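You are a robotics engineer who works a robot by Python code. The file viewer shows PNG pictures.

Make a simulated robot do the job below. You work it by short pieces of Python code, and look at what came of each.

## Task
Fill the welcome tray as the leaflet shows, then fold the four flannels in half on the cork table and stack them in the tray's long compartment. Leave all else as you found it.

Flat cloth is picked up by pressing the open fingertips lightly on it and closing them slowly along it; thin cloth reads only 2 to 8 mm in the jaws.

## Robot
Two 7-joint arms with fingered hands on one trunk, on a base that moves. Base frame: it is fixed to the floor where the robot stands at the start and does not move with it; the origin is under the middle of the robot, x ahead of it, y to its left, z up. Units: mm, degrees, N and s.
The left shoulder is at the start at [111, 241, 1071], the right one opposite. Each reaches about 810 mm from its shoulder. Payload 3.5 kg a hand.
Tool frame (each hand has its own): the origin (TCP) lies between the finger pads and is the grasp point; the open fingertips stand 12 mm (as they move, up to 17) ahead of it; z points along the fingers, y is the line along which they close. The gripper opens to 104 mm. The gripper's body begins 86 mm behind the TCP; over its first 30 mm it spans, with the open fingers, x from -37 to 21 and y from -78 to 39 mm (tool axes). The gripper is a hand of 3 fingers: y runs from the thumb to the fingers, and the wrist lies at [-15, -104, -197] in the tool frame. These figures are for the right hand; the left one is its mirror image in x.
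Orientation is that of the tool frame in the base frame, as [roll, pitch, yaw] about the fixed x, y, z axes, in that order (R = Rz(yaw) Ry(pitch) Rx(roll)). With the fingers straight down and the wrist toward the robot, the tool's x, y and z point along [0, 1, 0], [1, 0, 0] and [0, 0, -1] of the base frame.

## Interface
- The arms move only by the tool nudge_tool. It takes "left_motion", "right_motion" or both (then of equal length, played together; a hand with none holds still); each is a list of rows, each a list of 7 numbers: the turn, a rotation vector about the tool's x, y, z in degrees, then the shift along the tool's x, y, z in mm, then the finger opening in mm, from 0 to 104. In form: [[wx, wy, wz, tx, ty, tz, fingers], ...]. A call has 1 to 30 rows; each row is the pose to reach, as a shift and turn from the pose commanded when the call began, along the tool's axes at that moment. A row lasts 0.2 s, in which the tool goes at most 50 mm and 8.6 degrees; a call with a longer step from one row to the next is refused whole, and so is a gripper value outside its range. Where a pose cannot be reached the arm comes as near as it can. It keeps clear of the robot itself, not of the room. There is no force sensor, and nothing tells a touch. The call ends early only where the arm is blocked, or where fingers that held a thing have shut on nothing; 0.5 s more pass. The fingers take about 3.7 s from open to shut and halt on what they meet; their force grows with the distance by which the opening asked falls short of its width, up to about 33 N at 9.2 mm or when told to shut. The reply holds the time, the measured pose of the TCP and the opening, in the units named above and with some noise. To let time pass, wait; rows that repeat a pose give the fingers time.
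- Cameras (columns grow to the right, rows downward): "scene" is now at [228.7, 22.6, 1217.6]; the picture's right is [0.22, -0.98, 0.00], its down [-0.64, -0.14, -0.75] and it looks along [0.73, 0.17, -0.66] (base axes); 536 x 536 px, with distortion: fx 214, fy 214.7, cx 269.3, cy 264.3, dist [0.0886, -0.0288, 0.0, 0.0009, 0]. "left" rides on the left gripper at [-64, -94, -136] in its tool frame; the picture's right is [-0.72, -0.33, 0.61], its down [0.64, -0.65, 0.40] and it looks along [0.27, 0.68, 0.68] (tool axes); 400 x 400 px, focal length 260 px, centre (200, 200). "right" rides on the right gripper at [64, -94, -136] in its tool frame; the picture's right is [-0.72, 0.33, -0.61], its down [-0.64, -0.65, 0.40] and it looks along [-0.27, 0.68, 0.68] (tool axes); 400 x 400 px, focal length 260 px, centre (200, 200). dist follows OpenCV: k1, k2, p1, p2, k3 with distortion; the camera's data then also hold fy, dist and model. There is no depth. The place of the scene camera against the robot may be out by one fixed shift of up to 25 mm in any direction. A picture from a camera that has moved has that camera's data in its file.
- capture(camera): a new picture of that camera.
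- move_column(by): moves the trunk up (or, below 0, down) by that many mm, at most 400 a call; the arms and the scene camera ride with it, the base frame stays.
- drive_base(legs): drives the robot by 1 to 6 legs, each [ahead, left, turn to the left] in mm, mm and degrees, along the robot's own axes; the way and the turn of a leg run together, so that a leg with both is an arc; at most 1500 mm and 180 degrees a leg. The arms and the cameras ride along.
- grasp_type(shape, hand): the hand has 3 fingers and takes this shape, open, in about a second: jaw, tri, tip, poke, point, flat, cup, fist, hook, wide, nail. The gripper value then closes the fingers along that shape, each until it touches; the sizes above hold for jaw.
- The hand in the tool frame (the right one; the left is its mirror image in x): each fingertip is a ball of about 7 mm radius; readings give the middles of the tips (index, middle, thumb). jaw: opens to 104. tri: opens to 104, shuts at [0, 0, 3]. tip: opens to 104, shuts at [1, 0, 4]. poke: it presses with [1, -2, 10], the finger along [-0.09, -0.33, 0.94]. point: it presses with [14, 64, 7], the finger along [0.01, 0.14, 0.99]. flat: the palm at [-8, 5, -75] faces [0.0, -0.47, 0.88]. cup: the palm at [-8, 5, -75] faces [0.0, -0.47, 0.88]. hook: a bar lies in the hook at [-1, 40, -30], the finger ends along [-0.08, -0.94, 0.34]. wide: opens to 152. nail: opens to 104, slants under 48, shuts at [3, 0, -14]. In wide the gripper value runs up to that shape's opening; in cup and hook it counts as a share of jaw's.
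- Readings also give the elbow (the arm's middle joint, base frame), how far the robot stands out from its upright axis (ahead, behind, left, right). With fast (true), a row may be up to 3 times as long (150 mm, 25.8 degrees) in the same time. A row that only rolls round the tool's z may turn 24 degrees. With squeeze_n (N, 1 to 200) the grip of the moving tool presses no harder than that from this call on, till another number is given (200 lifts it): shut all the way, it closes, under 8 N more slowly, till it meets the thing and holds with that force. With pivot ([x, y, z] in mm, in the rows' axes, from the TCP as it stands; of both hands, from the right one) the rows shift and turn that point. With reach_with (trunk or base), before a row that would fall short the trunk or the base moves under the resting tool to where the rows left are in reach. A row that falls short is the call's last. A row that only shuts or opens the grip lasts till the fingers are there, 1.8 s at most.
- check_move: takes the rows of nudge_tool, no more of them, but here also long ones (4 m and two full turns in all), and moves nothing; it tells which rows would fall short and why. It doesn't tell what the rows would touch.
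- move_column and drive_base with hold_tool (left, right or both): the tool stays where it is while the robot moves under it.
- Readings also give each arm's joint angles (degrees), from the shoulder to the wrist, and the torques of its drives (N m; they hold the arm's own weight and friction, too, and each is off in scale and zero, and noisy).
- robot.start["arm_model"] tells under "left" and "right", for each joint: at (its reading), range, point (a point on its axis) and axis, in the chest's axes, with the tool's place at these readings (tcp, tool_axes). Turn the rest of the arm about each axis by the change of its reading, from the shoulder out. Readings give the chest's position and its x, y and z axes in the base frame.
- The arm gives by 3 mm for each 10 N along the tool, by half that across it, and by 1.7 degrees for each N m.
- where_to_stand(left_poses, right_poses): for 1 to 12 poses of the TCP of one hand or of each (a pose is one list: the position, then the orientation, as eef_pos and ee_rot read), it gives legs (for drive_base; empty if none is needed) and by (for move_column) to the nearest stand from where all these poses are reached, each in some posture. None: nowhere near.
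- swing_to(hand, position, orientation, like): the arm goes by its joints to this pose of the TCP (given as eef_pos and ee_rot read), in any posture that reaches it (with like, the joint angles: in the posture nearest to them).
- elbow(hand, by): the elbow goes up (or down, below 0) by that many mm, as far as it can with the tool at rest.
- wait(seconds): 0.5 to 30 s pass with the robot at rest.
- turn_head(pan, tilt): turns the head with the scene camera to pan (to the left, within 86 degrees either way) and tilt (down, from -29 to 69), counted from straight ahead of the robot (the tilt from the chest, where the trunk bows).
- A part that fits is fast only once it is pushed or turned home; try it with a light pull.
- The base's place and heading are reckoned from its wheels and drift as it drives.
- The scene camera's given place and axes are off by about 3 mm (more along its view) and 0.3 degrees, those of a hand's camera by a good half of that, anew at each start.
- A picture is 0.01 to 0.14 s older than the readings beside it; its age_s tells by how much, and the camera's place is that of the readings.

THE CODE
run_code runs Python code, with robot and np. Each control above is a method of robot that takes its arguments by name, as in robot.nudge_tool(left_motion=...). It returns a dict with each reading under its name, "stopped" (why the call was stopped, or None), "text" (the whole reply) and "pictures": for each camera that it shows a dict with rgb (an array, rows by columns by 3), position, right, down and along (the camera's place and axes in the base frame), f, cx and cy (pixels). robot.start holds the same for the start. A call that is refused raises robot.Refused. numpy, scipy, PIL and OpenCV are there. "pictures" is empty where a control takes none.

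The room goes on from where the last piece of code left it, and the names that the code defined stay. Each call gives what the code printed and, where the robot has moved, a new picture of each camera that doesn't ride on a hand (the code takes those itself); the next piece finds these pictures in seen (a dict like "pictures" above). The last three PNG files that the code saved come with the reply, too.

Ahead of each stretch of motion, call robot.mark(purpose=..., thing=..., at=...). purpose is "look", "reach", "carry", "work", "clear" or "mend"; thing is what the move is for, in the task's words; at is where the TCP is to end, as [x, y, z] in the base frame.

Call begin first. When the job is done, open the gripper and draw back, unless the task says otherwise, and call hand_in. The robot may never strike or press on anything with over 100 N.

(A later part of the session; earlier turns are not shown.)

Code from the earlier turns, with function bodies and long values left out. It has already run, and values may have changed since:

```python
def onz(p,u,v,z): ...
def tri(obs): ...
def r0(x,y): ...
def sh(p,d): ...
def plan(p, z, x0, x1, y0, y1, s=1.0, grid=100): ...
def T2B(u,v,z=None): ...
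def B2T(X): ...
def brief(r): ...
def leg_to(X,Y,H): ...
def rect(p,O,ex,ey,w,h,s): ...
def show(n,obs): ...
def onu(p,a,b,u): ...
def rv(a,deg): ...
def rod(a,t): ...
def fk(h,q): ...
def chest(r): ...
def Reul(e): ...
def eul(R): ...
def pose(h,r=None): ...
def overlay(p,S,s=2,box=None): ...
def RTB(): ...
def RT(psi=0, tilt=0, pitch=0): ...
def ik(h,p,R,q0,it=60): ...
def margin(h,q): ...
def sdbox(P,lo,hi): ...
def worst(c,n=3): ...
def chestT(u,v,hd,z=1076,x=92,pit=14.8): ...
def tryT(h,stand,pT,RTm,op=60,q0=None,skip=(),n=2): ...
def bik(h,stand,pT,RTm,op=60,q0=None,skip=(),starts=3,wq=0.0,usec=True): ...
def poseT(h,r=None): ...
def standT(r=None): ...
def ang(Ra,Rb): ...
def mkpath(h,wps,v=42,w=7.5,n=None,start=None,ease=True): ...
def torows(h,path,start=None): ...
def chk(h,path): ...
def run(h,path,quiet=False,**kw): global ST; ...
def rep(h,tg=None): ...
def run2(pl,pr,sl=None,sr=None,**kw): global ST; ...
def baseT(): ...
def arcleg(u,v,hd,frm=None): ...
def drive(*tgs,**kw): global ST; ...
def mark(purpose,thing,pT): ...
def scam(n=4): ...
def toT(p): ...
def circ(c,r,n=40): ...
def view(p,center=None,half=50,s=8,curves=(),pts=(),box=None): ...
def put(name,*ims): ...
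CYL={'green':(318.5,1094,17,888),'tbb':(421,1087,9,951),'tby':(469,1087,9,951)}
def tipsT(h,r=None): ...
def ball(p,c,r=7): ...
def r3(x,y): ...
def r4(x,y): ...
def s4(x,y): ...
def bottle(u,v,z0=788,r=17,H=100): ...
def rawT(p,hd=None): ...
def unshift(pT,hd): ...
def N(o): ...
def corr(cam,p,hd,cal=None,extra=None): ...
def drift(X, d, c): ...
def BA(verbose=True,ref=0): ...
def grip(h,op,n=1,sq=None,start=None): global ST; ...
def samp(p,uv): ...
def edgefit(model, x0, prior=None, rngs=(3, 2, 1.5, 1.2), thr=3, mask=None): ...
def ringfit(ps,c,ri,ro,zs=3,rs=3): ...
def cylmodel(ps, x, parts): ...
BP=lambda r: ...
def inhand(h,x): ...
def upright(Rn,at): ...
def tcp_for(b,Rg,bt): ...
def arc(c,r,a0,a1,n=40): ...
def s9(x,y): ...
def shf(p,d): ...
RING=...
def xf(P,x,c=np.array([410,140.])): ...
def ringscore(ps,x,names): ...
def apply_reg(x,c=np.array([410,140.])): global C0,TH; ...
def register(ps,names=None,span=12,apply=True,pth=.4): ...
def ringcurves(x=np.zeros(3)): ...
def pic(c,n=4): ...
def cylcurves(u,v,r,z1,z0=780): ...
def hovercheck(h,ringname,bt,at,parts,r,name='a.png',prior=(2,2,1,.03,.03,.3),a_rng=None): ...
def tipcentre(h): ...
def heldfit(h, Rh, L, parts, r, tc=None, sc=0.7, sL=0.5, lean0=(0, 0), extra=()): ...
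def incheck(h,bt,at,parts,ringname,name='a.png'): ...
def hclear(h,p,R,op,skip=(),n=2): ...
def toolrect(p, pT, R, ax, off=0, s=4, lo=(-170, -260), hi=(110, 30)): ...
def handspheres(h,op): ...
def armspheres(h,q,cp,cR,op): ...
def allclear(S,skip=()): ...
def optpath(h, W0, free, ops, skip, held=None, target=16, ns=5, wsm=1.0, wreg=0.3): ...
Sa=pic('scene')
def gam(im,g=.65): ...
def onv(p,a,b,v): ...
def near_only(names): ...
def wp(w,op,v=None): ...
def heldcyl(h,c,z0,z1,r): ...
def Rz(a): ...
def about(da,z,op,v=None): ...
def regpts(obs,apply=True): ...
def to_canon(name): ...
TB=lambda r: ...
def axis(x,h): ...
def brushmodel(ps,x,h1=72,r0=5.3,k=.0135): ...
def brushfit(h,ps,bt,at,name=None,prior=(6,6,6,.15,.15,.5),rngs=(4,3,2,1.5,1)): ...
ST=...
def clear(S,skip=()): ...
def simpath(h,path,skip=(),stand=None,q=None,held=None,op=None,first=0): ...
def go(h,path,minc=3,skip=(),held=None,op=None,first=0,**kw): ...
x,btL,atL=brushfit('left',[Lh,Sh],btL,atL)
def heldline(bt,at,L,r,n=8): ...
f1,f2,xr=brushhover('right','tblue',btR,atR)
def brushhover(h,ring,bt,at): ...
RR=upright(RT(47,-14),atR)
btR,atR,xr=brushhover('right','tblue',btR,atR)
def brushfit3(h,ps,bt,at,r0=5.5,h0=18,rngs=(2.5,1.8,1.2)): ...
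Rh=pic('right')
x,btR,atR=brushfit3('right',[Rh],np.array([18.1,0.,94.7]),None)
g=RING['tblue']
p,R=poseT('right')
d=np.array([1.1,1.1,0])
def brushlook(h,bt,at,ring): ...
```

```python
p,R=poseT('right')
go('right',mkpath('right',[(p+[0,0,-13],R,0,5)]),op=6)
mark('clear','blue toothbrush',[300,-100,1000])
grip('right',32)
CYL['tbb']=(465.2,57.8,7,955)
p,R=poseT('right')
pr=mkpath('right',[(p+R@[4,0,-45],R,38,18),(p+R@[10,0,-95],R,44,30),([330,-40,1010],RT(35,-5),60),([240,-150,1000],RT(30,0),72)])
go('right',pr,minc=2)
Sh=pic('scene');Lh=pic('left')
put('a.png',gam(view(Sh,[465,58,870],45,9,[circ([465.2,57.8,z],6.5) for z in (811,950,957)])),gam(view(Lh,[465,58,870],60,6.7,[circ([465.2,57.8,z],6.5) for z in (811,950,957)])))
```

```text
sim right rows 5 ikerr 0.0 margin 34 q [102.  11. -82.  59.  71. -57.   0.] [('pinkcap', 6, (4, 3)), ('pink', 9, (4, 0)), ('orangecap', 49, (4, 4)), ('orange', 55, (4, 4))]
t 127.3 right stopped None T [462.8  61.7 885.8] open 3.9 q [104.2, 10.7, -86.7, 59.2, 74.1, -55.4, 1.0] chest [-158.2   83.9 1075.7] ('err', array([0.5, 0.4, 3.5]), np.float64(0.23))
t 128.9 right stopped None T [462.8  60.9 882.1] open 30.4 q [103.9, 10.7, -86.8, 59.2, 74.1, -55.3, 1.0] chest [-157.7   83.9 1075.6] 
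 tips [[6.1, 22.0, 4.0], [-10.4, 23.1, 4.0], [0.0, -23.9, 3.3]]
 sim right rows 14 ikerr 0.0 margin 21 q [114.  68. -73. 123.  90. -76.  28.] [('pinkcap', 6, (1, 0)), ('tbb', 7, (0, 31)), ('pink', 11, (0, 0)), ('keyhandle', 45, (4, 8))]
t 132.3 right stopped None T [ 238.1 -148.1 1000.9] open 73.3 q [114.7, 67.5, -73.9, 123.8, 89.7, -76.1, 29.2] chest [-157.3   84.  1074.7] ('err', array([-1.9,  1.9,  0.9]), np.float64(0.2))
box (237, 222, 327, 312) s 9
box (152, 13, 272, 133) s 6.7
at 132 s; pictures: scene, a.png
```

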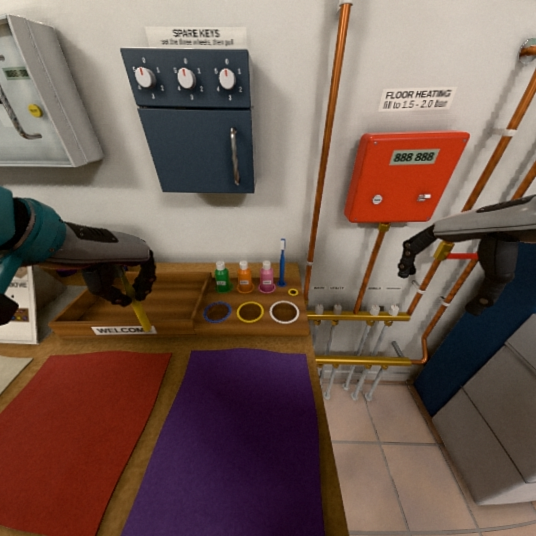

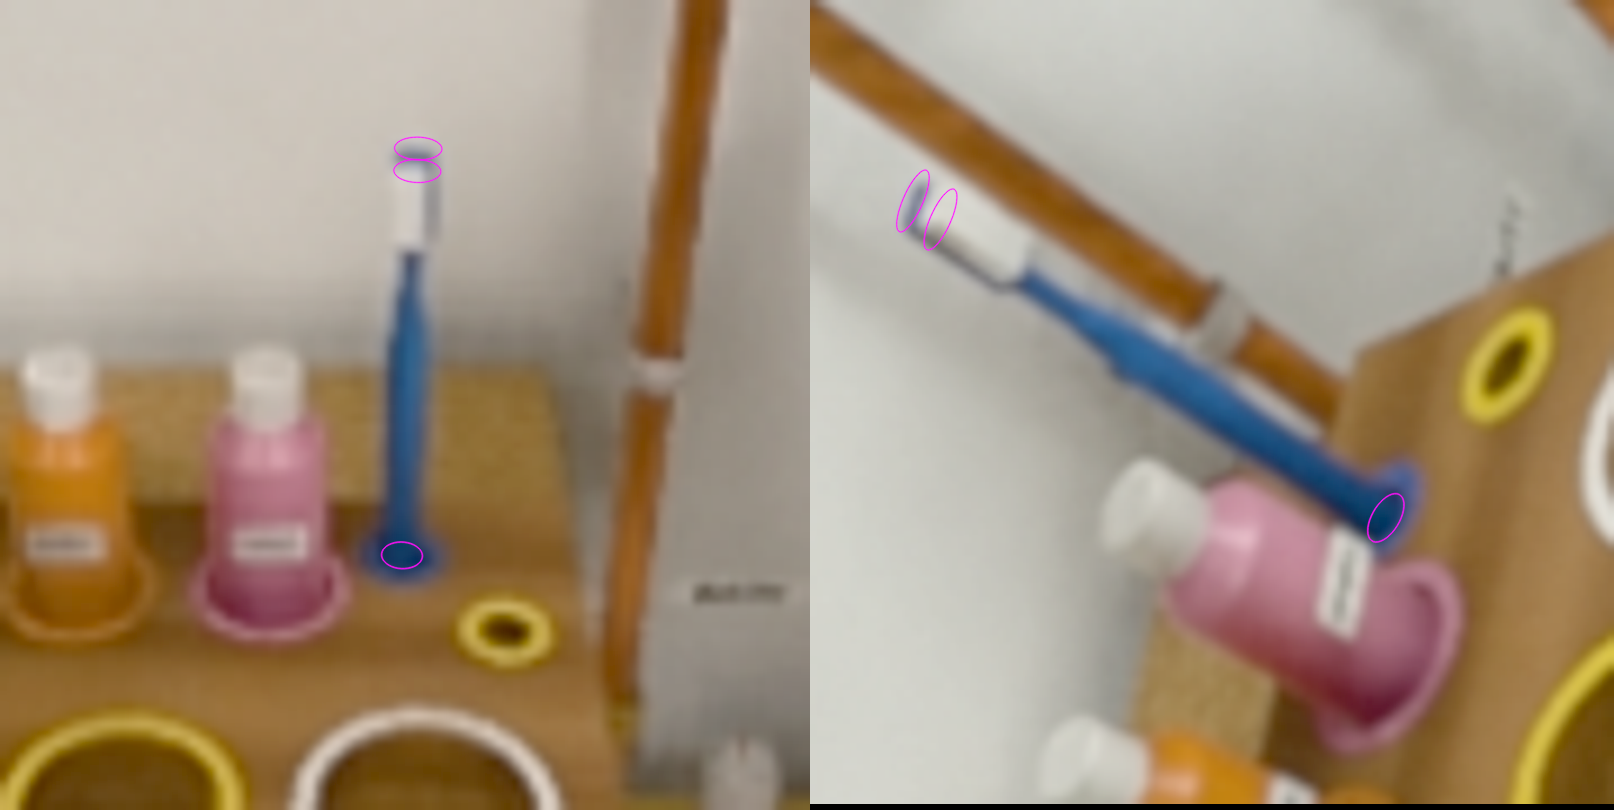

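```python
CYL['tbb']=(465.2,57.8,9,958)
x,btL,atL=brushfit3('left',[Lh,Sh],btL,atL,r0=5.7)
RL=upright(RT(-36,14),atL);c=RING['tyellow']
mark('carry','yellow toothbrush',tcp_for([c[0],c[1],791],RL,btL))
pl=mkpath('left',[(tcp_for([330,80,862],RL,btL),RL,0),(tcp_for([400,22,835],RL,btL),RL,0,35),(tcp_for([c[0],c[1],818],RL,btL),RL,0,15)])
go('left',pl,held=heldline(btL,atL,165,6.5),op=6)
Lh=pic('left');Sh=pic('scene');Rh=pic('right')
x1,b1,a1=brushfit3('left',[Lh],btL,atL,r0=5.7)
x,btL,atL=brushfit3('left',[Lh,Sh],btL,atL,r0=5.7)
g=RING['tyellow'];az=np.degrees(np.arctan2(*(Lh['position']-g[:3])[1::-1]))
xr=edgefit(lambda y:[(Lh,arc(np.r_[y,g[2]],g[4],az-125,az+125)),(Lh,arc(np.r_[y,g[2]],g[3],az-90,az+90))],g[:2],[3,3],rngs=(2.5,1.5,1));print('ring',xr,'map',g[:2])
rings=[circ(np.r_[xr,g[2]],rr) for rr in g[3:]]
put('a.png',*[gam(view(q,x[:3]+[0,0,15],hf,s_,[c_ for _,c_ in brushmodel([q],x[:5],r0=5.7)]+rings)) for q,hf,s_ in ((Lh,40,10),(Sh,25,12))])
```

```text
edgefit n [20, 24, 14, 24, 24] med px 0.19
brush tip [254.6 314.6 883.7] lean [-3.3 -4.1] y [-0.1 -0.5 -0.1 -0.1] in tool [-13.1   0.3  91.4]
 sim left rows 13 ikerr 0.1 margin 15 q [107.  -1. -85.  57.  66. -65.  23.] [('trayblock', 7, (12, 54)), ('tbb', 19, (12, 9)), ('table', 38, (12, 54)), ('pink', 50, (12, 54))]
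t 135.2 left stopped None T [429.4  26.1 909.6] open 4.5 q [104.7, -1.4, -81.2, 56.4, 62.9, -66.5, 21.2] chest [-157.7   83.9 1075.9] ('err', array([-0. ,  0.3, -0.7]), np.float64(0.24))
  edgefit n [17, 24, 12] med px 0.15
brush tip [429.4  29.  817.3] lean [ 1.2 -0.5] y [-0.1  0.   0.  -0. ] in tool [-13.8  -0.7  91.3]
  edgefit n [19, 24, 11, 23, 24] med px 0.35
brush tip [429.5  29.2 817.3] lean [ 1.2 -0.7] y [-0.1  0.1  0.  -0. ] in tool [-13.5  -0.8  91.4]
  edgefit n [32, 40] med px 0.16
ring [431.3  27.3] map [430.9  28.3]
box (232, 227, 312, 307) s 10
box (268, 261, 318, 311) s 12
at 135 s; pictures: scene, a.png
```

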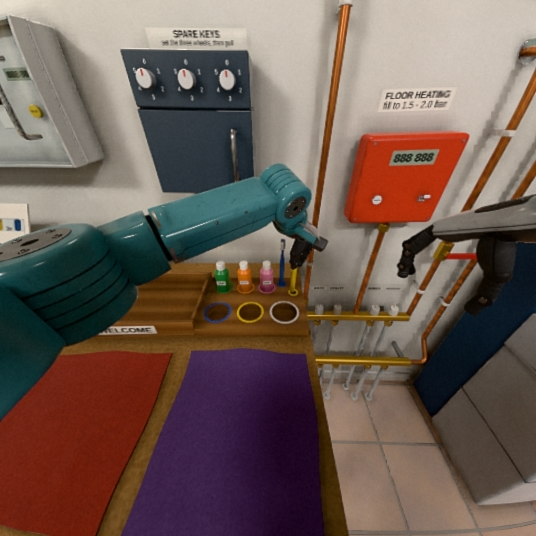

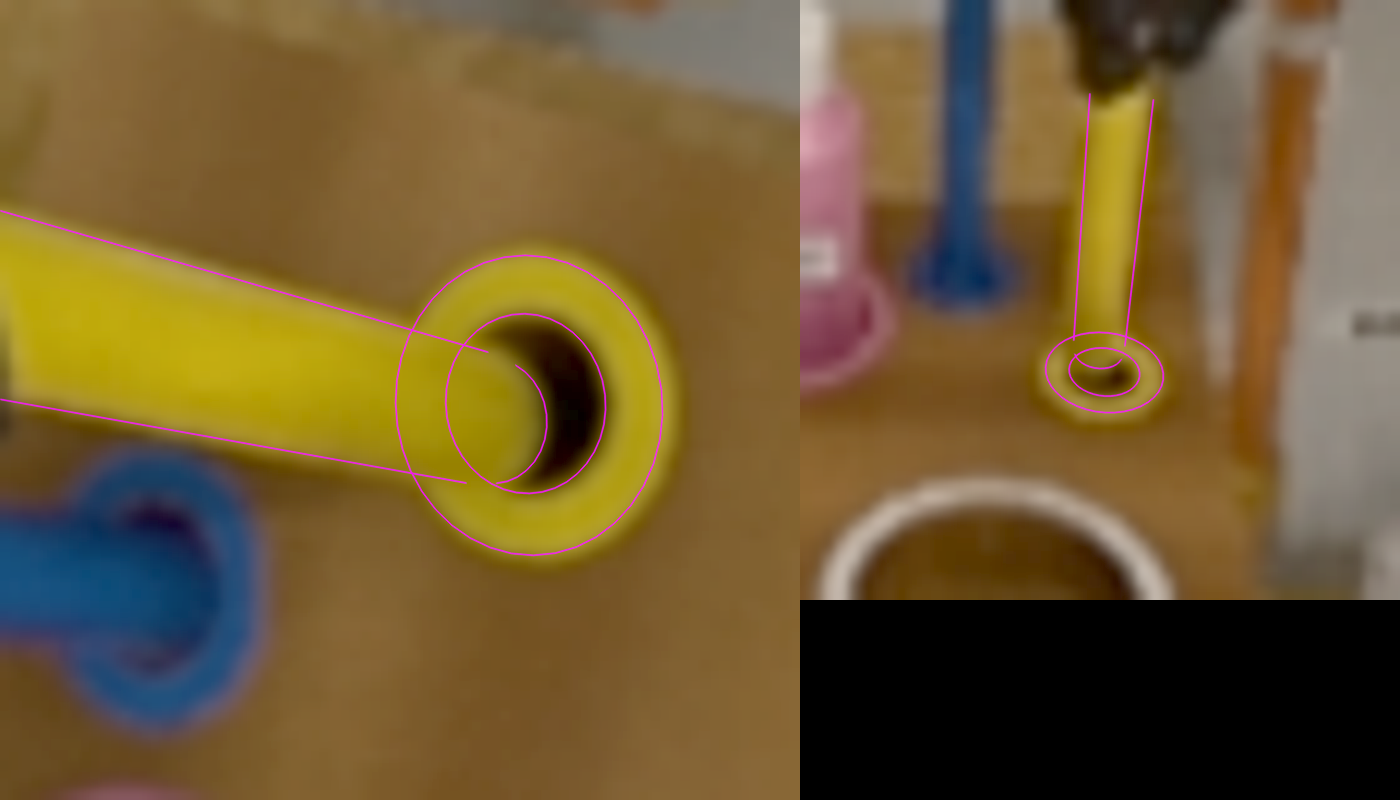

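```python
p,R=poseT('left');d=np.array([0.8,-1.8,0])
go('left',mkpath('left',[(p+d+[0,0,-2],R,0,2),(p+d+[0,0,-17],R,0,5)]),op=6)
brushlook('left',btL,atL,'tyellow')
```

```text
sim left rows 6 ikerr 0.1 margin 21 q [103.  -2. -82.  56.  62. -65.  22.] [('tbb', 19, (0, 9)), ('pink', 51, (5, 9)), ('pinkcap', 54, (5, 9)), ('trayblock', 69, (5, 0))]
t 136.6 left stopped None T [430.1  22.7 899.4] open 5.4 q [103.4, -1.8, -81.5, 56.1, 61.6, -65.3, 21.8] chest [-158.5   83.8 1076. ] ('err', array([-0.1, -1.6,  6.8]), np.float64(0.51))
[[-6.4, 5.6, 3.0], [11.3, 7.1, 3.0], [-0.5, -11.0, 2.7]] [430.9  25.5 807.1   0.   -0. ]
box (198, 204, 318, 324) s 7
box (264, 253, 324, 313) s 12
at 137 s; pictures: scene, a.png
```

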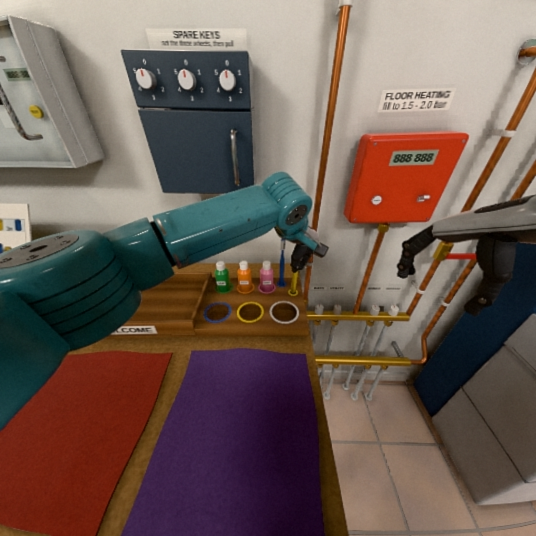

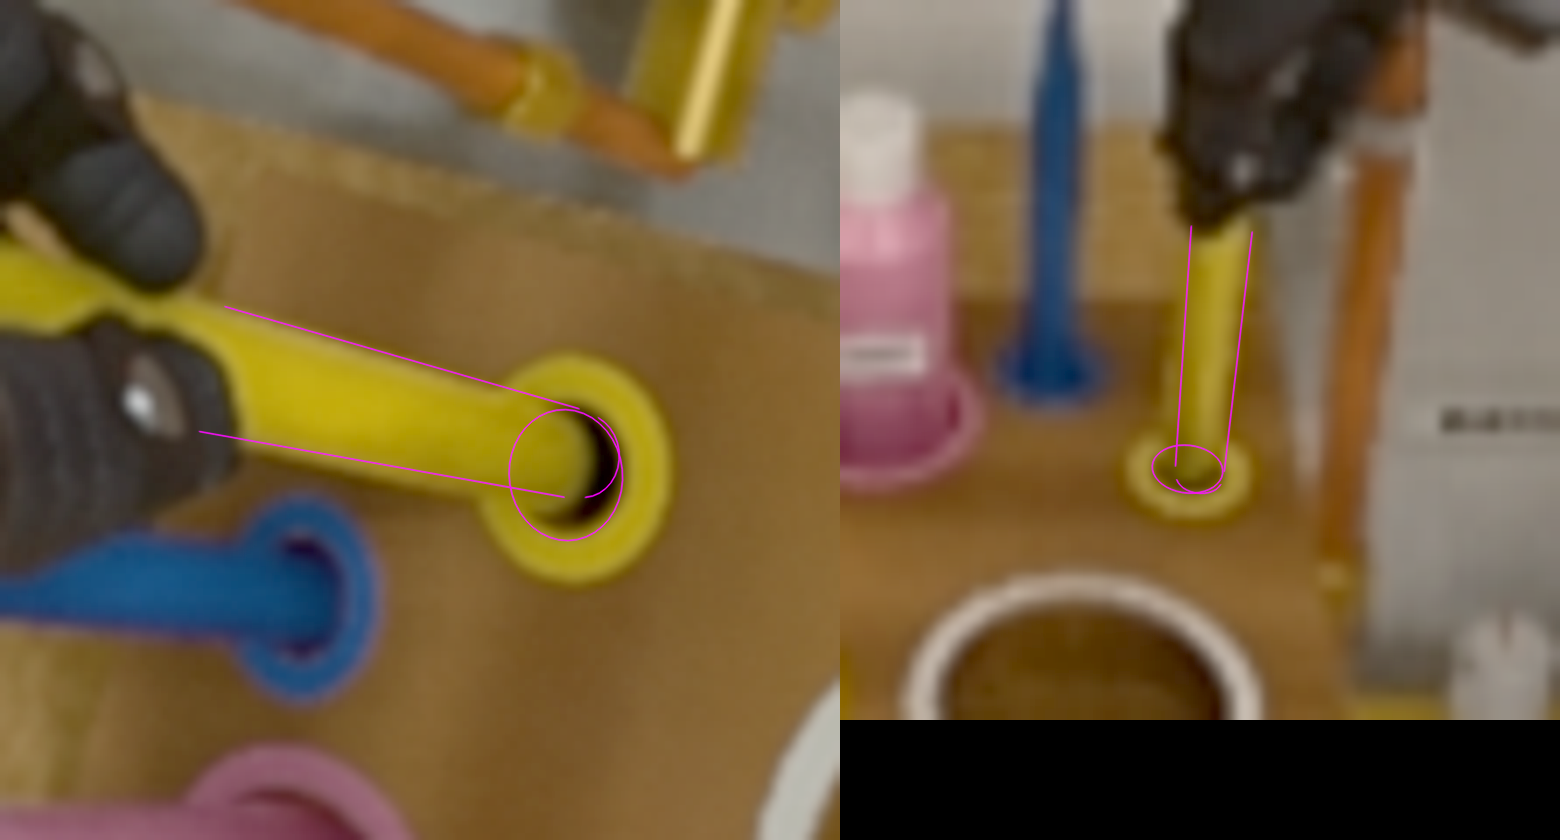

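```python
Lc=pic('left');Sc=pic('scene');pc_,Rc_=poseT('left')
xt=edgefit(lambda y:[(q,(c_[6:] if len(c_)==30 else c_)) for q,c_ in brushmodel([Lc],np.r_[y[:2],810.3,y[2:]],r0=5.7)],np.r_[434,27,0,-.03],[3,3,.03,.03],rngs=(3,2,1.2));print('tip on rim',xt,'TCP',pc_)
g=RING['tyellow']
xr=edgefit(lambda y:[(Lc,arc(np.r_[y[:2],g[2]],y[2],az-125,az+125))],np.r_[430.7,27.3,13.8],[3,3,1],rngs=(2.5,1.5,1));print('ring',xr)
cmd=(p+d+[0,0,-17],R)
mark('mend','yellow toothbrush',pc_+[-3,1,5])
tg=np.r_[pc_[:2]+xr[:2]-xt[:2],pc_[2]+4]
pl=[(np.r_[cmd[0][:2],pc_[2]],R,0),(np.r_[cmd[0][:2],pc_[2]+4],R,0),(tg,R,0)]
run('left',pl,start=cmd)
Lh=pic('left');Sh=pic('scene');p,R=poseT('left');zt=810.3+p[2]-pc_[2]
xt2=edgefit(lambda y:[(q,(c_[6:] if len(c_)==30 else c_)) for q,c_ in brushmodel([Lh],np.r_[y[:2],zt,y[2:]],r0=5.7)],np.r_[xr[:2],xt[2:]],[3,3,.03,.03],rngs=(3,2,1.2));print('tip now',xt2,zt)
rings=[circ(np.r_[xr[:2],g[2]],rr) for rr in (8,xr[2])]
put('a.png',gam(view(Lc,[431,28,815],30,12,[c_ for _,c_ in brushmodel([Lc],np.r_[xt[:2],810.3,xt[2:]],r0=5.7)]+rings)),gam(view(Lh,[431,28,815],30,12,[c_ for _,c_ in brushmodel([Lh],np.r_[xt2[:2],zt,xt2[2:]],r0=5.7)]+rings)))
```

```text
edgefit n [21, 24, 14] med px 0.25
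tip on rim [432.7  27.   -0.1  -0. ] TCP [430.1  22.7 899.4]
  edgefit n [40] med px 0.06
ring [430.8  27.2  13.7]
t 137.6 left stopped None T [428.6  22.6 903.4] open 5.1 q [103.9, -1.9, -81.1, 56.2, 61.9, -66.3, 21.7] chest [-157.7   83.9 1075.9] ('err', array([ 0.4, -0.3,  0. ]), np.float64(0.1))
  edgefit n [22, 24, 14] med px 0.25
tip now [430.2  27.9  -0.1  -0. ] 814.2999999999998
box (246, 240, 306, 300) s 12
box (246, 240, 306, 300) s 12
at 138 s; pictures: scene, a.png
```

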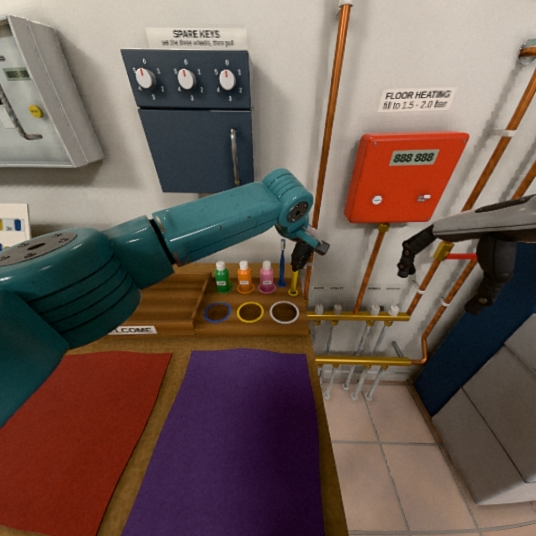

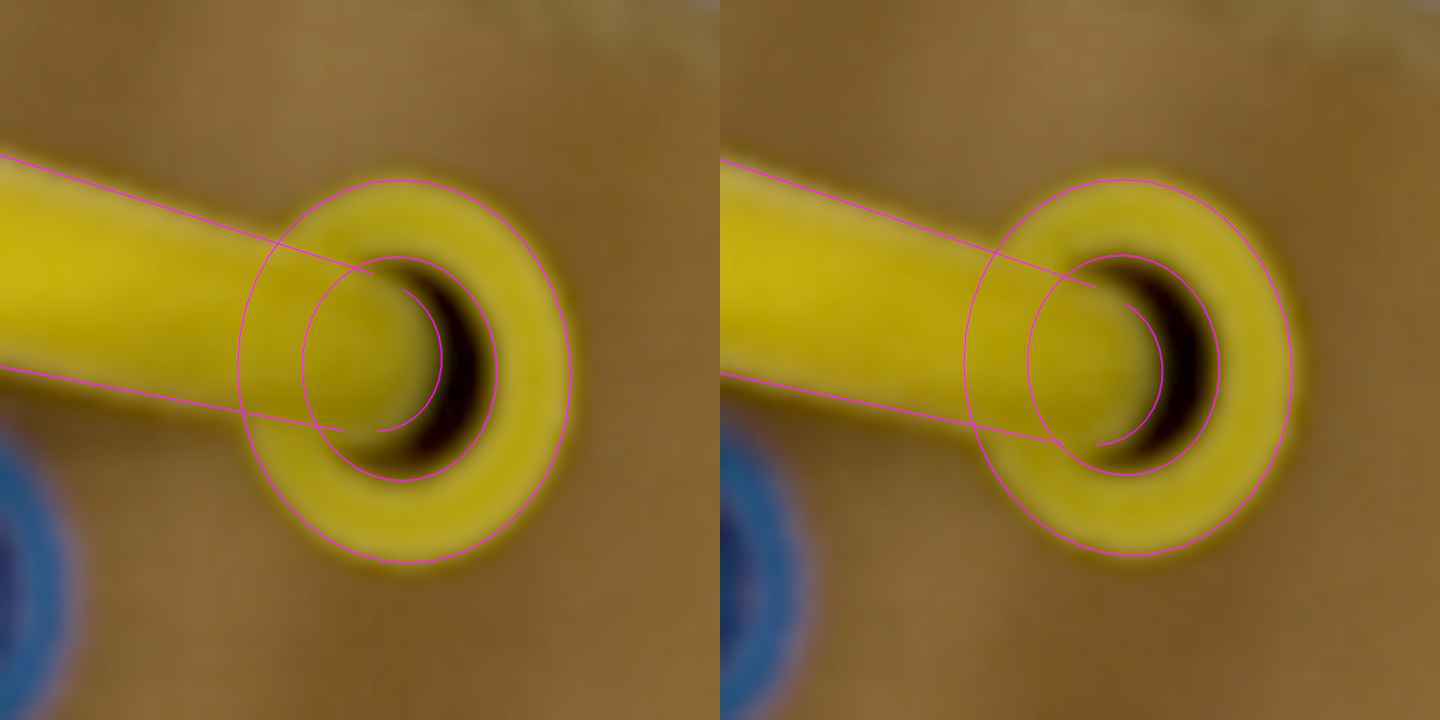

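```python
p,R=poseT('left');d=np.array([0,-0.6,0])
mark('carry','yellow toothbrush',p+[0,0,-24])
go('left',mkpath('left',[(p+d+[0,0,-1],R,0,2),(p+d+[0,0,-11],R,0,4)]),op=6)
e=poseT('left')[0]-(p+d+[0,0,-11])
if e[2]<1.5:
    p2,R2=poseT('left')
    go('left',mkpath('left',[(p2+[0,1,-13.5],R2,0,5)]),op=6)
brushlook('left',R.T@(np.r_[xt2[:2],zt]-p),R.T@[0,0,1.],'tyellow')
```

```text
sim left rows 5 ikerr 0.1 margin 21 q [103.  -2. -82.  56.  61. -65.  22.] [('tbb', 22, (0, 9)), ('pink', 54, (4, 9)), ('pinkcap', 56, (4, 9)), ('trayblock', 69, (4, 0))]
t 138.9 left stopped None T [428.5  22.1 892.6] open 6.0 q [102.8, -1.9, -81.5, 56.4, 61.0, -65.4, 22.1] chest [-157.7   83.9 1075.9] ('err', array([-0.1,  0.1,  0.2]), np.float64(0.0))
 sim left rows 5 ikerr 0.1 margin 21 q [101.  -1. -82.  57.  60. -64.  23.] [('tbb', 21, (4, 9)), ('pink', 49, (4, 9)), ('pinkcap', 55, (4, 9)), ('trayblock', 55, (4, 0))]
t 140.1 left stopped None T [428.5  23.1 880.6] open 5.2 q [102.4, -1.4, -83.9, 56.9, 61.5, -63.5, 23.2] chest [-158.1   84.  1076. ] ('err', array([-0.1,  0. ,  1.5]), np.float64(0.14))
[[-5.4, 7.6, 3.2], [11.3, 7.1, 3.0], [-0.7, -10.9, 2.9]] [430.3  28.5 791.5  -0.   -0. ]
box (194, 206, 314, 326) s 7
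box (263, 257, 323, 317) s 12
at 140 s; pictures: scene, a.png
```

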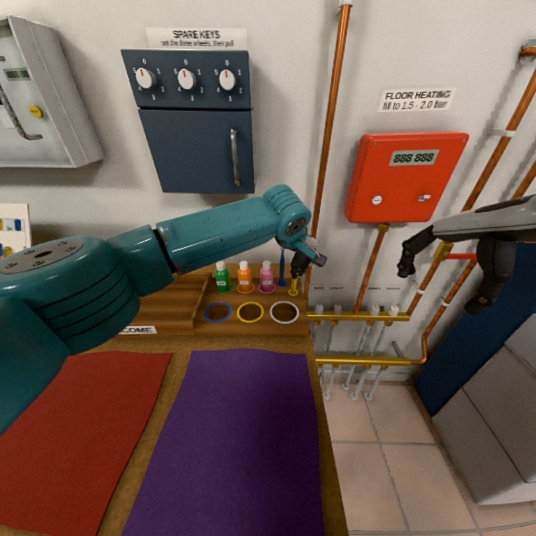

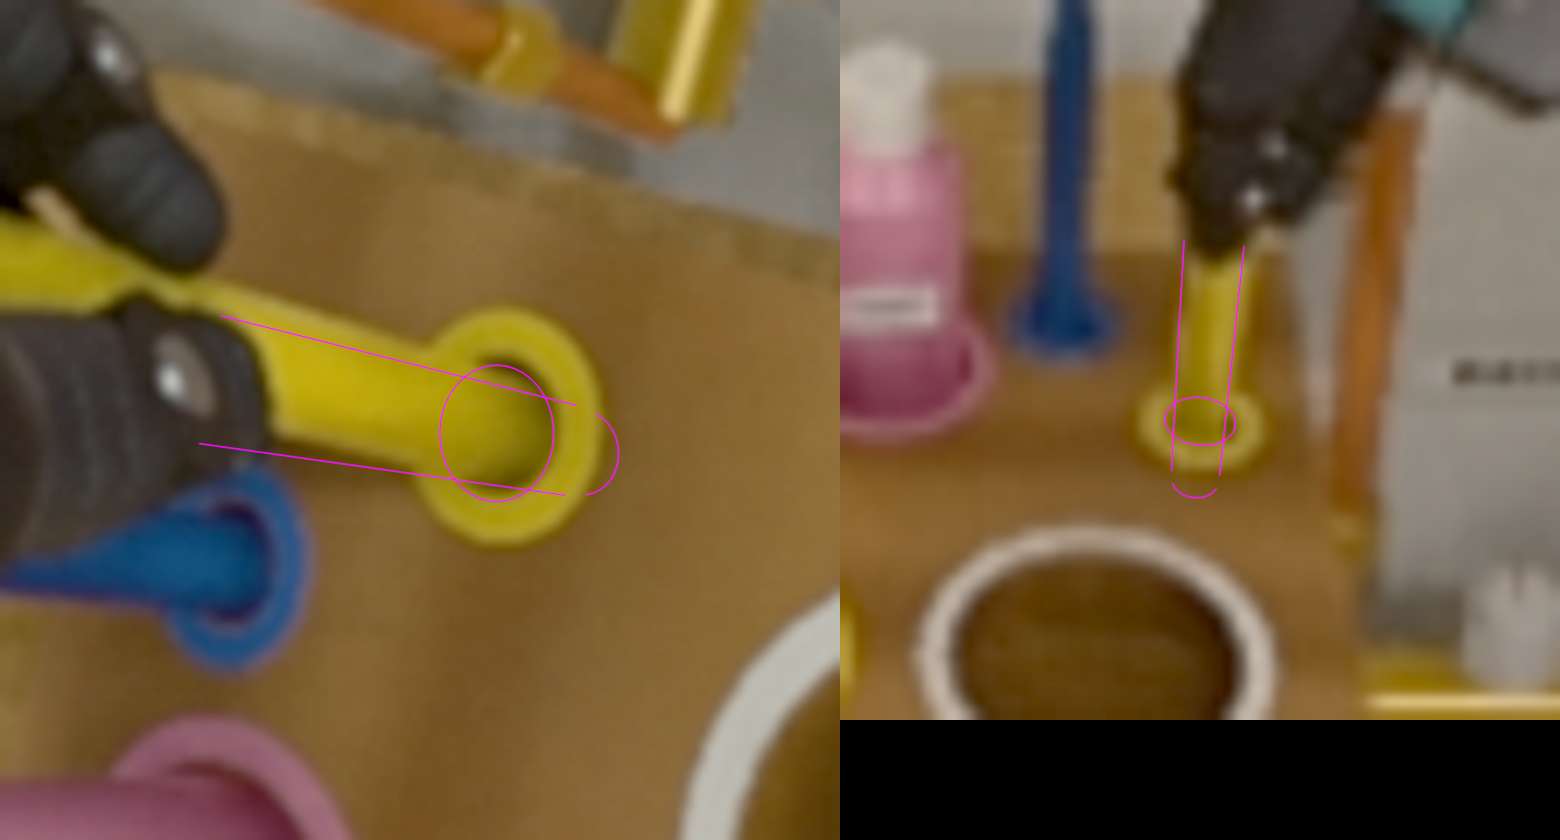

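```python
mark('clear','yellow toothbrush',[245,300,1000])
grip('left',34)
CYL['tby']=(430.9,27.5,7,956)
p,R=poseT('left')
pl=mkpath('left',[(p+R@[-4,0,-45],R,40,18),(p+R@[-10,0,-100],R,46,30),([310,110,1015],RT(-36,5),60),([245,300,1000],RT(-36,0),72)])
go('left',pl,minc=2)
Sh=pic('scene')
cv_=[circ([465.2,57.8,z],6.5) for z in (811,956)]+[circ([430.9,28,z],6.5) for z in (811,956)]
put('a.png',gam(view(Sh,[420,100,860],60,8,cv_)))
```

```text
t 141.6 left stopped None T [428.3  23.  879.2] open 34.6 q [102.3, -1.4, -83.9, 56.8, 61.5, -63.5, 23.2] chest [-157.8   84.  1075.9] 
 tips [[-5.8, 24.2, 2.7], [10.6, 23.9, 4.4], [0.1, -25.0, 3.2]]
 sim left rows 16 ikerr 0.1 margin 17 q [114.  65. -74. 121.  92. -74.  23.] [('tby', 4, (0, 31)), ('tbb', 26, (0, 9)), ('pink', 53, (0, 18)), ('pinkcap', 58, (0, 18))]
t 145.2 left stopped None T [244.3 300.7 999.5] open 69.5 q [114.2, 65.2, -74.7, 121.3, 92.0, -73.5, 23.0] chest [-157.7   83.9 1075.3] ('err', array([-0.7,  0.7, -0.5]), np.float64(0.31))
box (206, 220, 326, 340) s 8
at 145 s; pictures: scene, a.png
```

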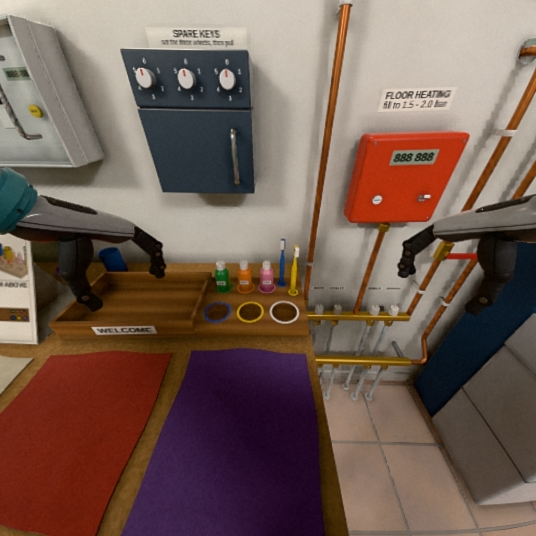

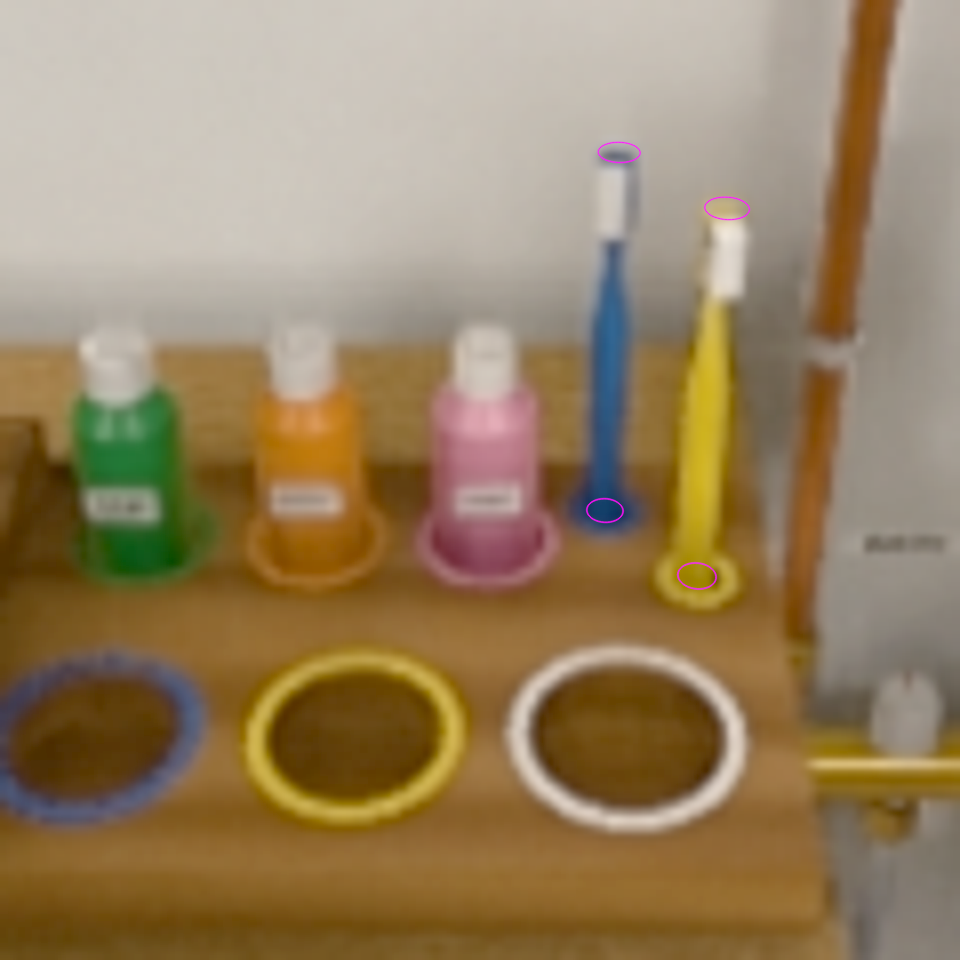

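```python
CYL['tby']=(430.9,27.5,10,957)
out=[]
for psi in range(20,71,10):
  for tilt in (0,5,10):
    for pitch in (0,5):
      R=RT(psi,tilt,pitch);g=np.array([562.5,577,843.])-R@[-2,0,3.7]
      w=hclear('right',g,R,72,('blue',));w2=hclear('right',g+[0,0,35],R,72,('blue',))
      out.append((min(w[0][1],w2[0][1]),psi,tilt,pitch,w,w2))
for o in sorted(out,key=lambda o:-o[0])[:8]: print(o)
for psi in (0,15,30,45):
    print(psi,hclear('right',np.array([362,220.7,858]),RT(psi,5,5),70))
for st in [(-243,450,30),(-243,470,35),(-243,500,25)]:
    print(st,bik('right',chestT(*st),[562,577,847],RT(45,5,5),72,skip=('blue',),starts=1),bik('right',chestT(*st),[362,221,858],RT(20,5,5),72,starts=1))
```

```text
(27, 70, 5, 5, [('wall', 27, 13), ('traylong', 43, 19)], [('wall', 27, 13), ('fuse', 30, 37)])
(24, 70, 0, 5, [('wall', 30, 13), ('traylong', 42, 19)], [('fuse', 24, 37), ('wall', 30, 13)])
(21, 70, 10, 5, [('wall', 21, 31), ('traylong', 43, 18)], [('wall', 21, 31), ('fuse', 37, 37)])
(20, 60, 5, 5, [('wall', 20, 13), ('traylong', 36, 19)], [('wall', 20, 13), ('fuse', 27, 37)])
(19, 60, 0, 5, [('wall', 23, 13), ('traylong', 35, 20)], [('fuse', 19, 37), ('wall', 23, 13)])
(17, 60, 10, 5, [('wall', 17, 13), ('traylong', 36, 19)], [('wall', 17, 13), ('fuse', 36, 37)])
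(16, 50, 0, 5, [('wall', 17, 13), ('traylong', 29, 20)], [('fuse', 16, 37), ('wall', 17, 13)])
(16, 60, 10, 0, [('wall', 16, 13), ('traylong', 37, 18)], [('wall', 16, 13), ('fuse', 19, 37)])
0 [('green', 15, 2), ('greencap', 20, 4)]
15 [('green', 13, 11), ('greencap', 17, 13)]
30 [('green', 17, 11), ('traylong', 19, 0)]
45 [('traylong', 16, 0), ('green', 27, 12)]
(-243, 450, 30) (array([ 83.,  28., -40.,  47.,  59., -62.,  -9.]), 0.0, 45, [('wall', 11, 13), ('traylong', 28, 20)]) (array([-20.,  53.,  55., 124.,  66., -75.,  13.]), 0.0, 20, [('green', 13, 11), ('greencap', 17, 13)])
(-243, 470, 35) (array([ 77.,  41., -38.,  60.,  63., -63.,  -5.]), 0.0, 52, [('wall', 11, 13), ('traylong', 28, 20)]) (array([-24.,  44.,  67., 122.,  70., -79.,   4.]), 0.0, 22, [('green', 13, 11), ('greencap', 17, 13)])
(-243, 500, 25) (array([ 85.,  26., -44.,  44.,  65., -61., -14.]), 0.0, 42, [('wall', 11, 13), ('traylong', 28, 20)]) (array([-17.,  57.,  51., 117.,  70., -72.,   7.]), 0.0, 27, [('green', 13, 11), ('greencap', 17, 13)])
at 145 s; pictures: none, as the robot has not moved
```

```python
mark('reach','blue tumbler',[562,577,847])
drive((-245,480,31))
ST=robot.turn_head(pan=-28,tilt=35)
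Sh=pic('scene');Rh=pic('right')
xs=register([Sh],['tyellow','blue','yellow','white'],apply=False,span=30,pth=1.5)
put('a.png',view(Sh,[410,140,811],70,7,ringcurves(xs)),gam(view(Rh,box=(0,0,400,400),s=2.4,curves=[xf(c_,xs) for c_ in cylcurves(562.5,577,26,860)]+[xf(np.array([[318,562,835],[496.5,561,835],[493,263,835],[320,263,835],[318,562,835.]]),xs)])))
```

```text
t 147.8 stopped None baseT [-242.4  476.7   31.3] L [ 68.6 916.9 999.6] R [ 297.1  530.7 1001.1]
  edgefit n [40, 43, 35, 47, 48, 42, 46, 50] med px 0.37
reg (np.float32(56.931694), np.int64(4), np.int64(6)) [3.06 6.01 0.83]
box (376, 232, 516, 372) s 7
box (0, 0, 400, 400) s 2.4
at 149 s; pictures: scene, a.png
```

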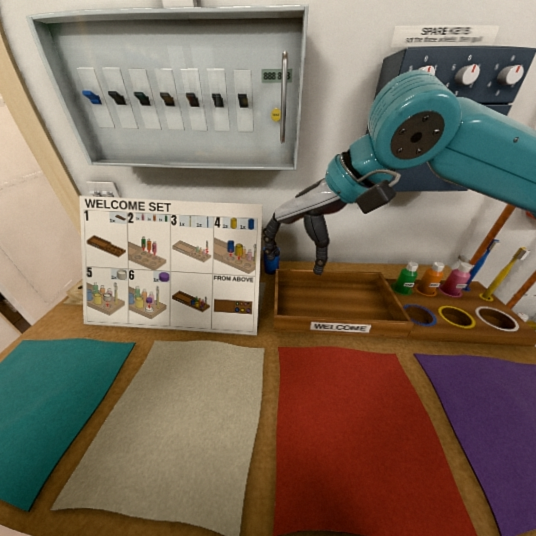

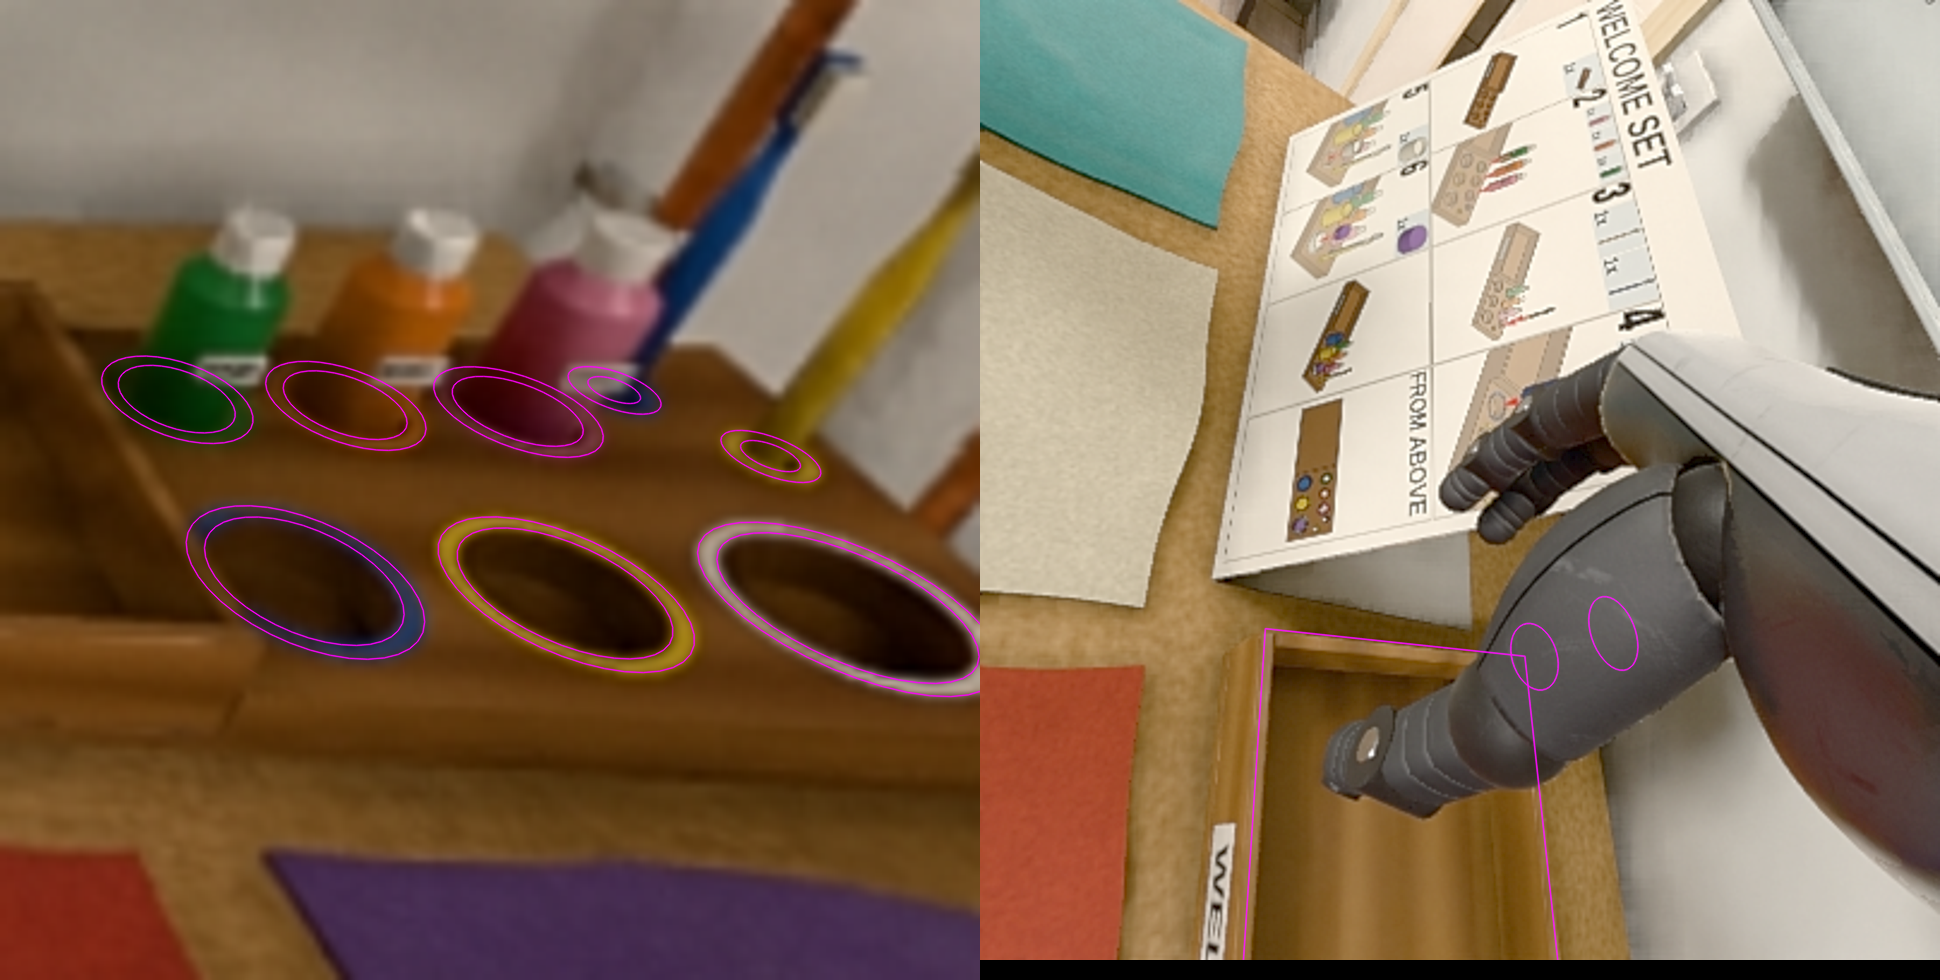

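```python
apply_reg(xs)
Sh=pic('scene');Rh=pic('right')
print('leaflet BR',onz(Rh,(1213-980)/2.4,579/2.4,781),'TR',tri([(Sh,262,205),(Sa,288,202)]) if False else '')
RG=RT(62,3,5);gt=np.array([562.5,577,843.])-RG@[-2,0,3.7]
pr=mkpath('right',[([410,470,950],RT(58,3,8),74),([510,510,905],RT(60,3,12),74),(gt+[-4,-6,42],RT(62,3,10),74,25)])
go('right',pr,minc=10)
Rh=pic('right')
xb=edgefit(lambda x:[(Rh,circ(np.r_[x[:2],861],x[2])),(Rh,circ(np.r_[x[:2],861],x[3]))]+cylmodel([Rh],np.r_[x[:2],780.5,0,0],[('side',x[2],5,75)]),np.r_[562.5,577,26,22.8],[6,6,1,1],rngs=(4,2.5,1.5,1),mask=0);print('blue',xb)
put('a.png',gam(view(Rh,box=(0,0,400,400),s=3,curves=cylcurves(xb[0],xb[1],xb[2],861,780.5)+[circ(np.r_[xb[:2],861],xb[3])]+cylcurves(561.3,727.5,21.7,803.7))))
```

```text
leaflet BR [306.2 602.6 781. ] TR 
 sim right rows 11 ikerr 0.0 margin 22 q [ 94.  42. -67.  51.  98. -56. -30.] [('key', 11, (7, 37)), ('blue', 21, (10, 18)), ('wall', 28, (10, 13)), ('traylong', 44, (7, 18))]
t 152.5 right stopped None T [557.2 570.1 888.4] open 75.1 q [97.0, 43.1, -74.2, 51.5, 103.8, -53.6, -30.5] chest [-160.4  526.2 1076.2] ('err', array([ 0.4, -1.5, -0.4]), np.float64(0.33))
  edgefit n [27, 32, 25, 6] med px 0.26
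blue [565.7 577.5  24.7  24.1]
box (0, 0, 400, 400) s 3
at 152 s; pictures: scene, a.png
```

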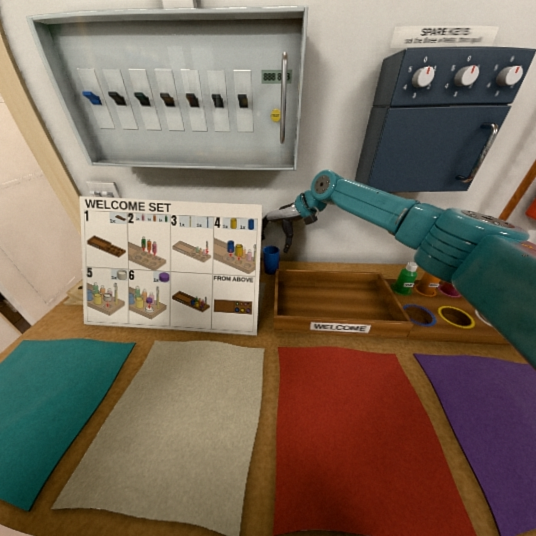

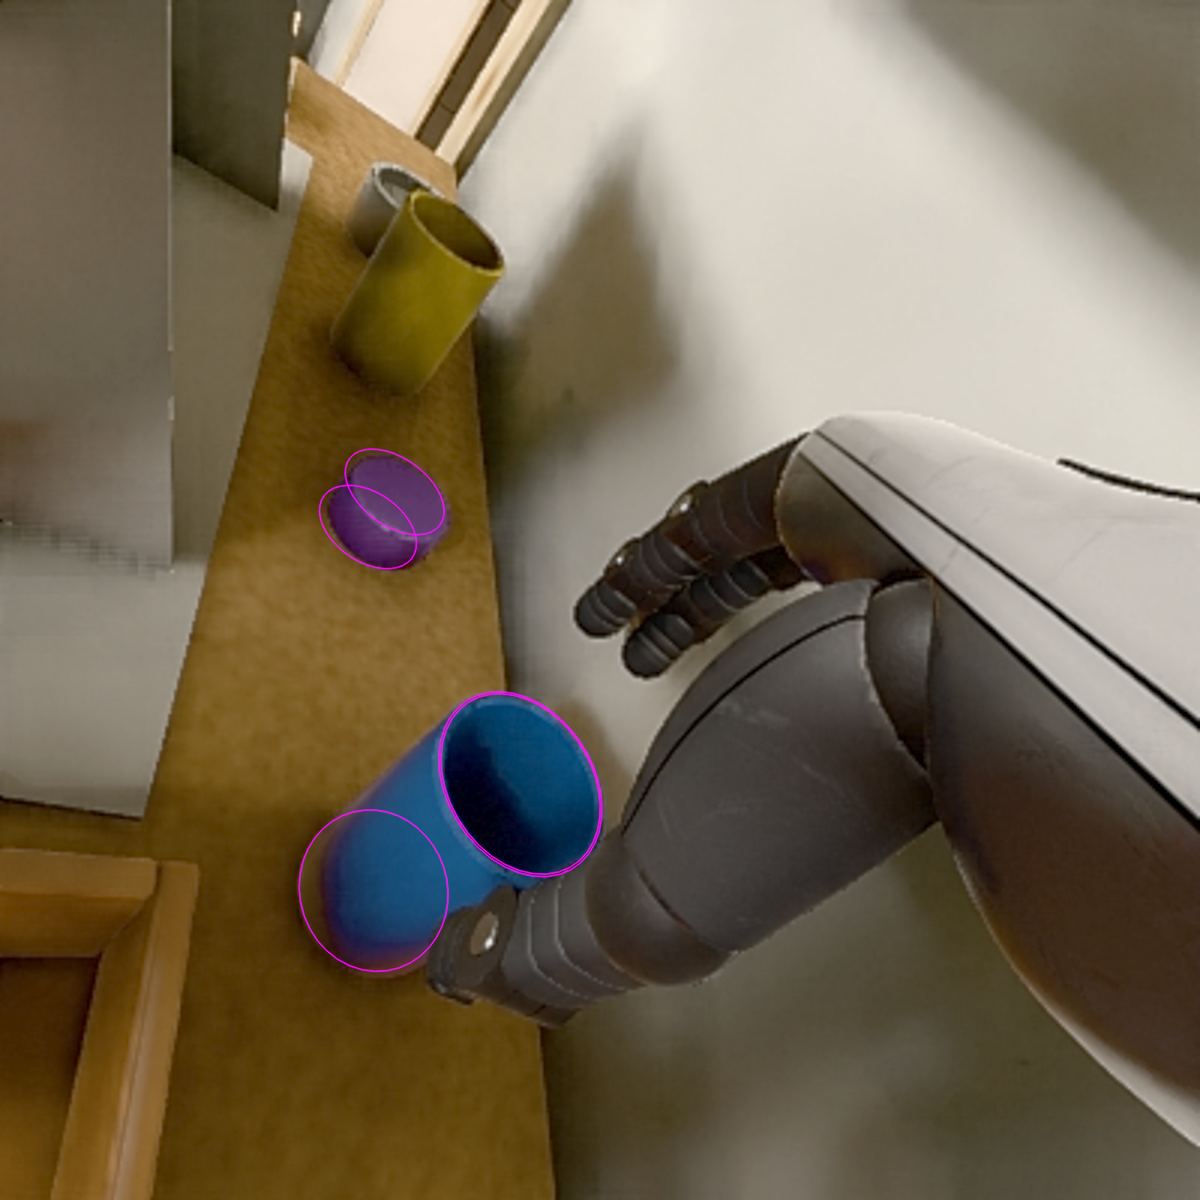

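```python
TP=lambda r:[('side',r,4,76),('near',r,.7,0),('far',r,80,0)]
xb=edgefit(lambda x:cylmodel([Rh],np.r_[x[:3],0,0],TP(26)),np.r_[564.5,576.5,780.5],[6,6,1],rngs=(3,2,1.2),mask=0);print('blue',xb)
im1=gam(view(Rh,np.r_[xb[:2],820],70,6,[c_ for _,c_ in cylmodel([Rh],np.r_[xb,0,0],TP(26))]))
gt=np.r_[xb[:2],843.]-RG@[-2,0.5,3.7];CYL['blue']=(xb[0],xb[1],26,861)
go('right',mkpath('right',[(gt+[0,0,22],RT(62,3,6),72,12),(gt,RG,68,14)]),minc=3)
grip('right',0,1,14)
Rh=pic('right')
put('a.png',im1,gam(view(Rh,np.r_[xb[:2],820],84,5,[c_ for _,c_ in cylmodel([Rh],np.r_[xb,0,0],TP(26))])))
```

```text
edgefit n [24, 8, 20, 24] med px 0.14
blue [567.1 577.2 778.3]
box (79, 210, 219, 350) s 6
 sim right rows 5 ikerr 0.0 margin 35 q [ 94.  34. -67.  37.  97. -59. -37.] [('blue', 7, (4, 18)), ('wall', 18, (2, 13)), ('fuse', 36, (1, 37)), ('key', 39, (0, 41))]
t 153.7 right stopped None T [564.9 577.5 847.5] open 70.0 q [95.8, 34.4, -74.0, 36.9, 103.3, -56.6, -37.5] chest [-160.4  526.2 1076.2] ('err', array([-0.3,  0.2,  0.8]), np.float64(0.3))
t 155.6 right stopped None T [565.  577.5 847.1] open 44.4 q [95.7, 34.3, -74.0, 36.9, 103.3, -56.5, -37.5] chest [-160.5  526.2 1076.2] 
 tips [[6.1, 27.8, 3.9], [-10.5, 26.4, 4.0], [0.1, -32.0, 3.5]]
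box (86, 181, 254, 349) s 5
at 156 s; pictures: scene, a.png
```

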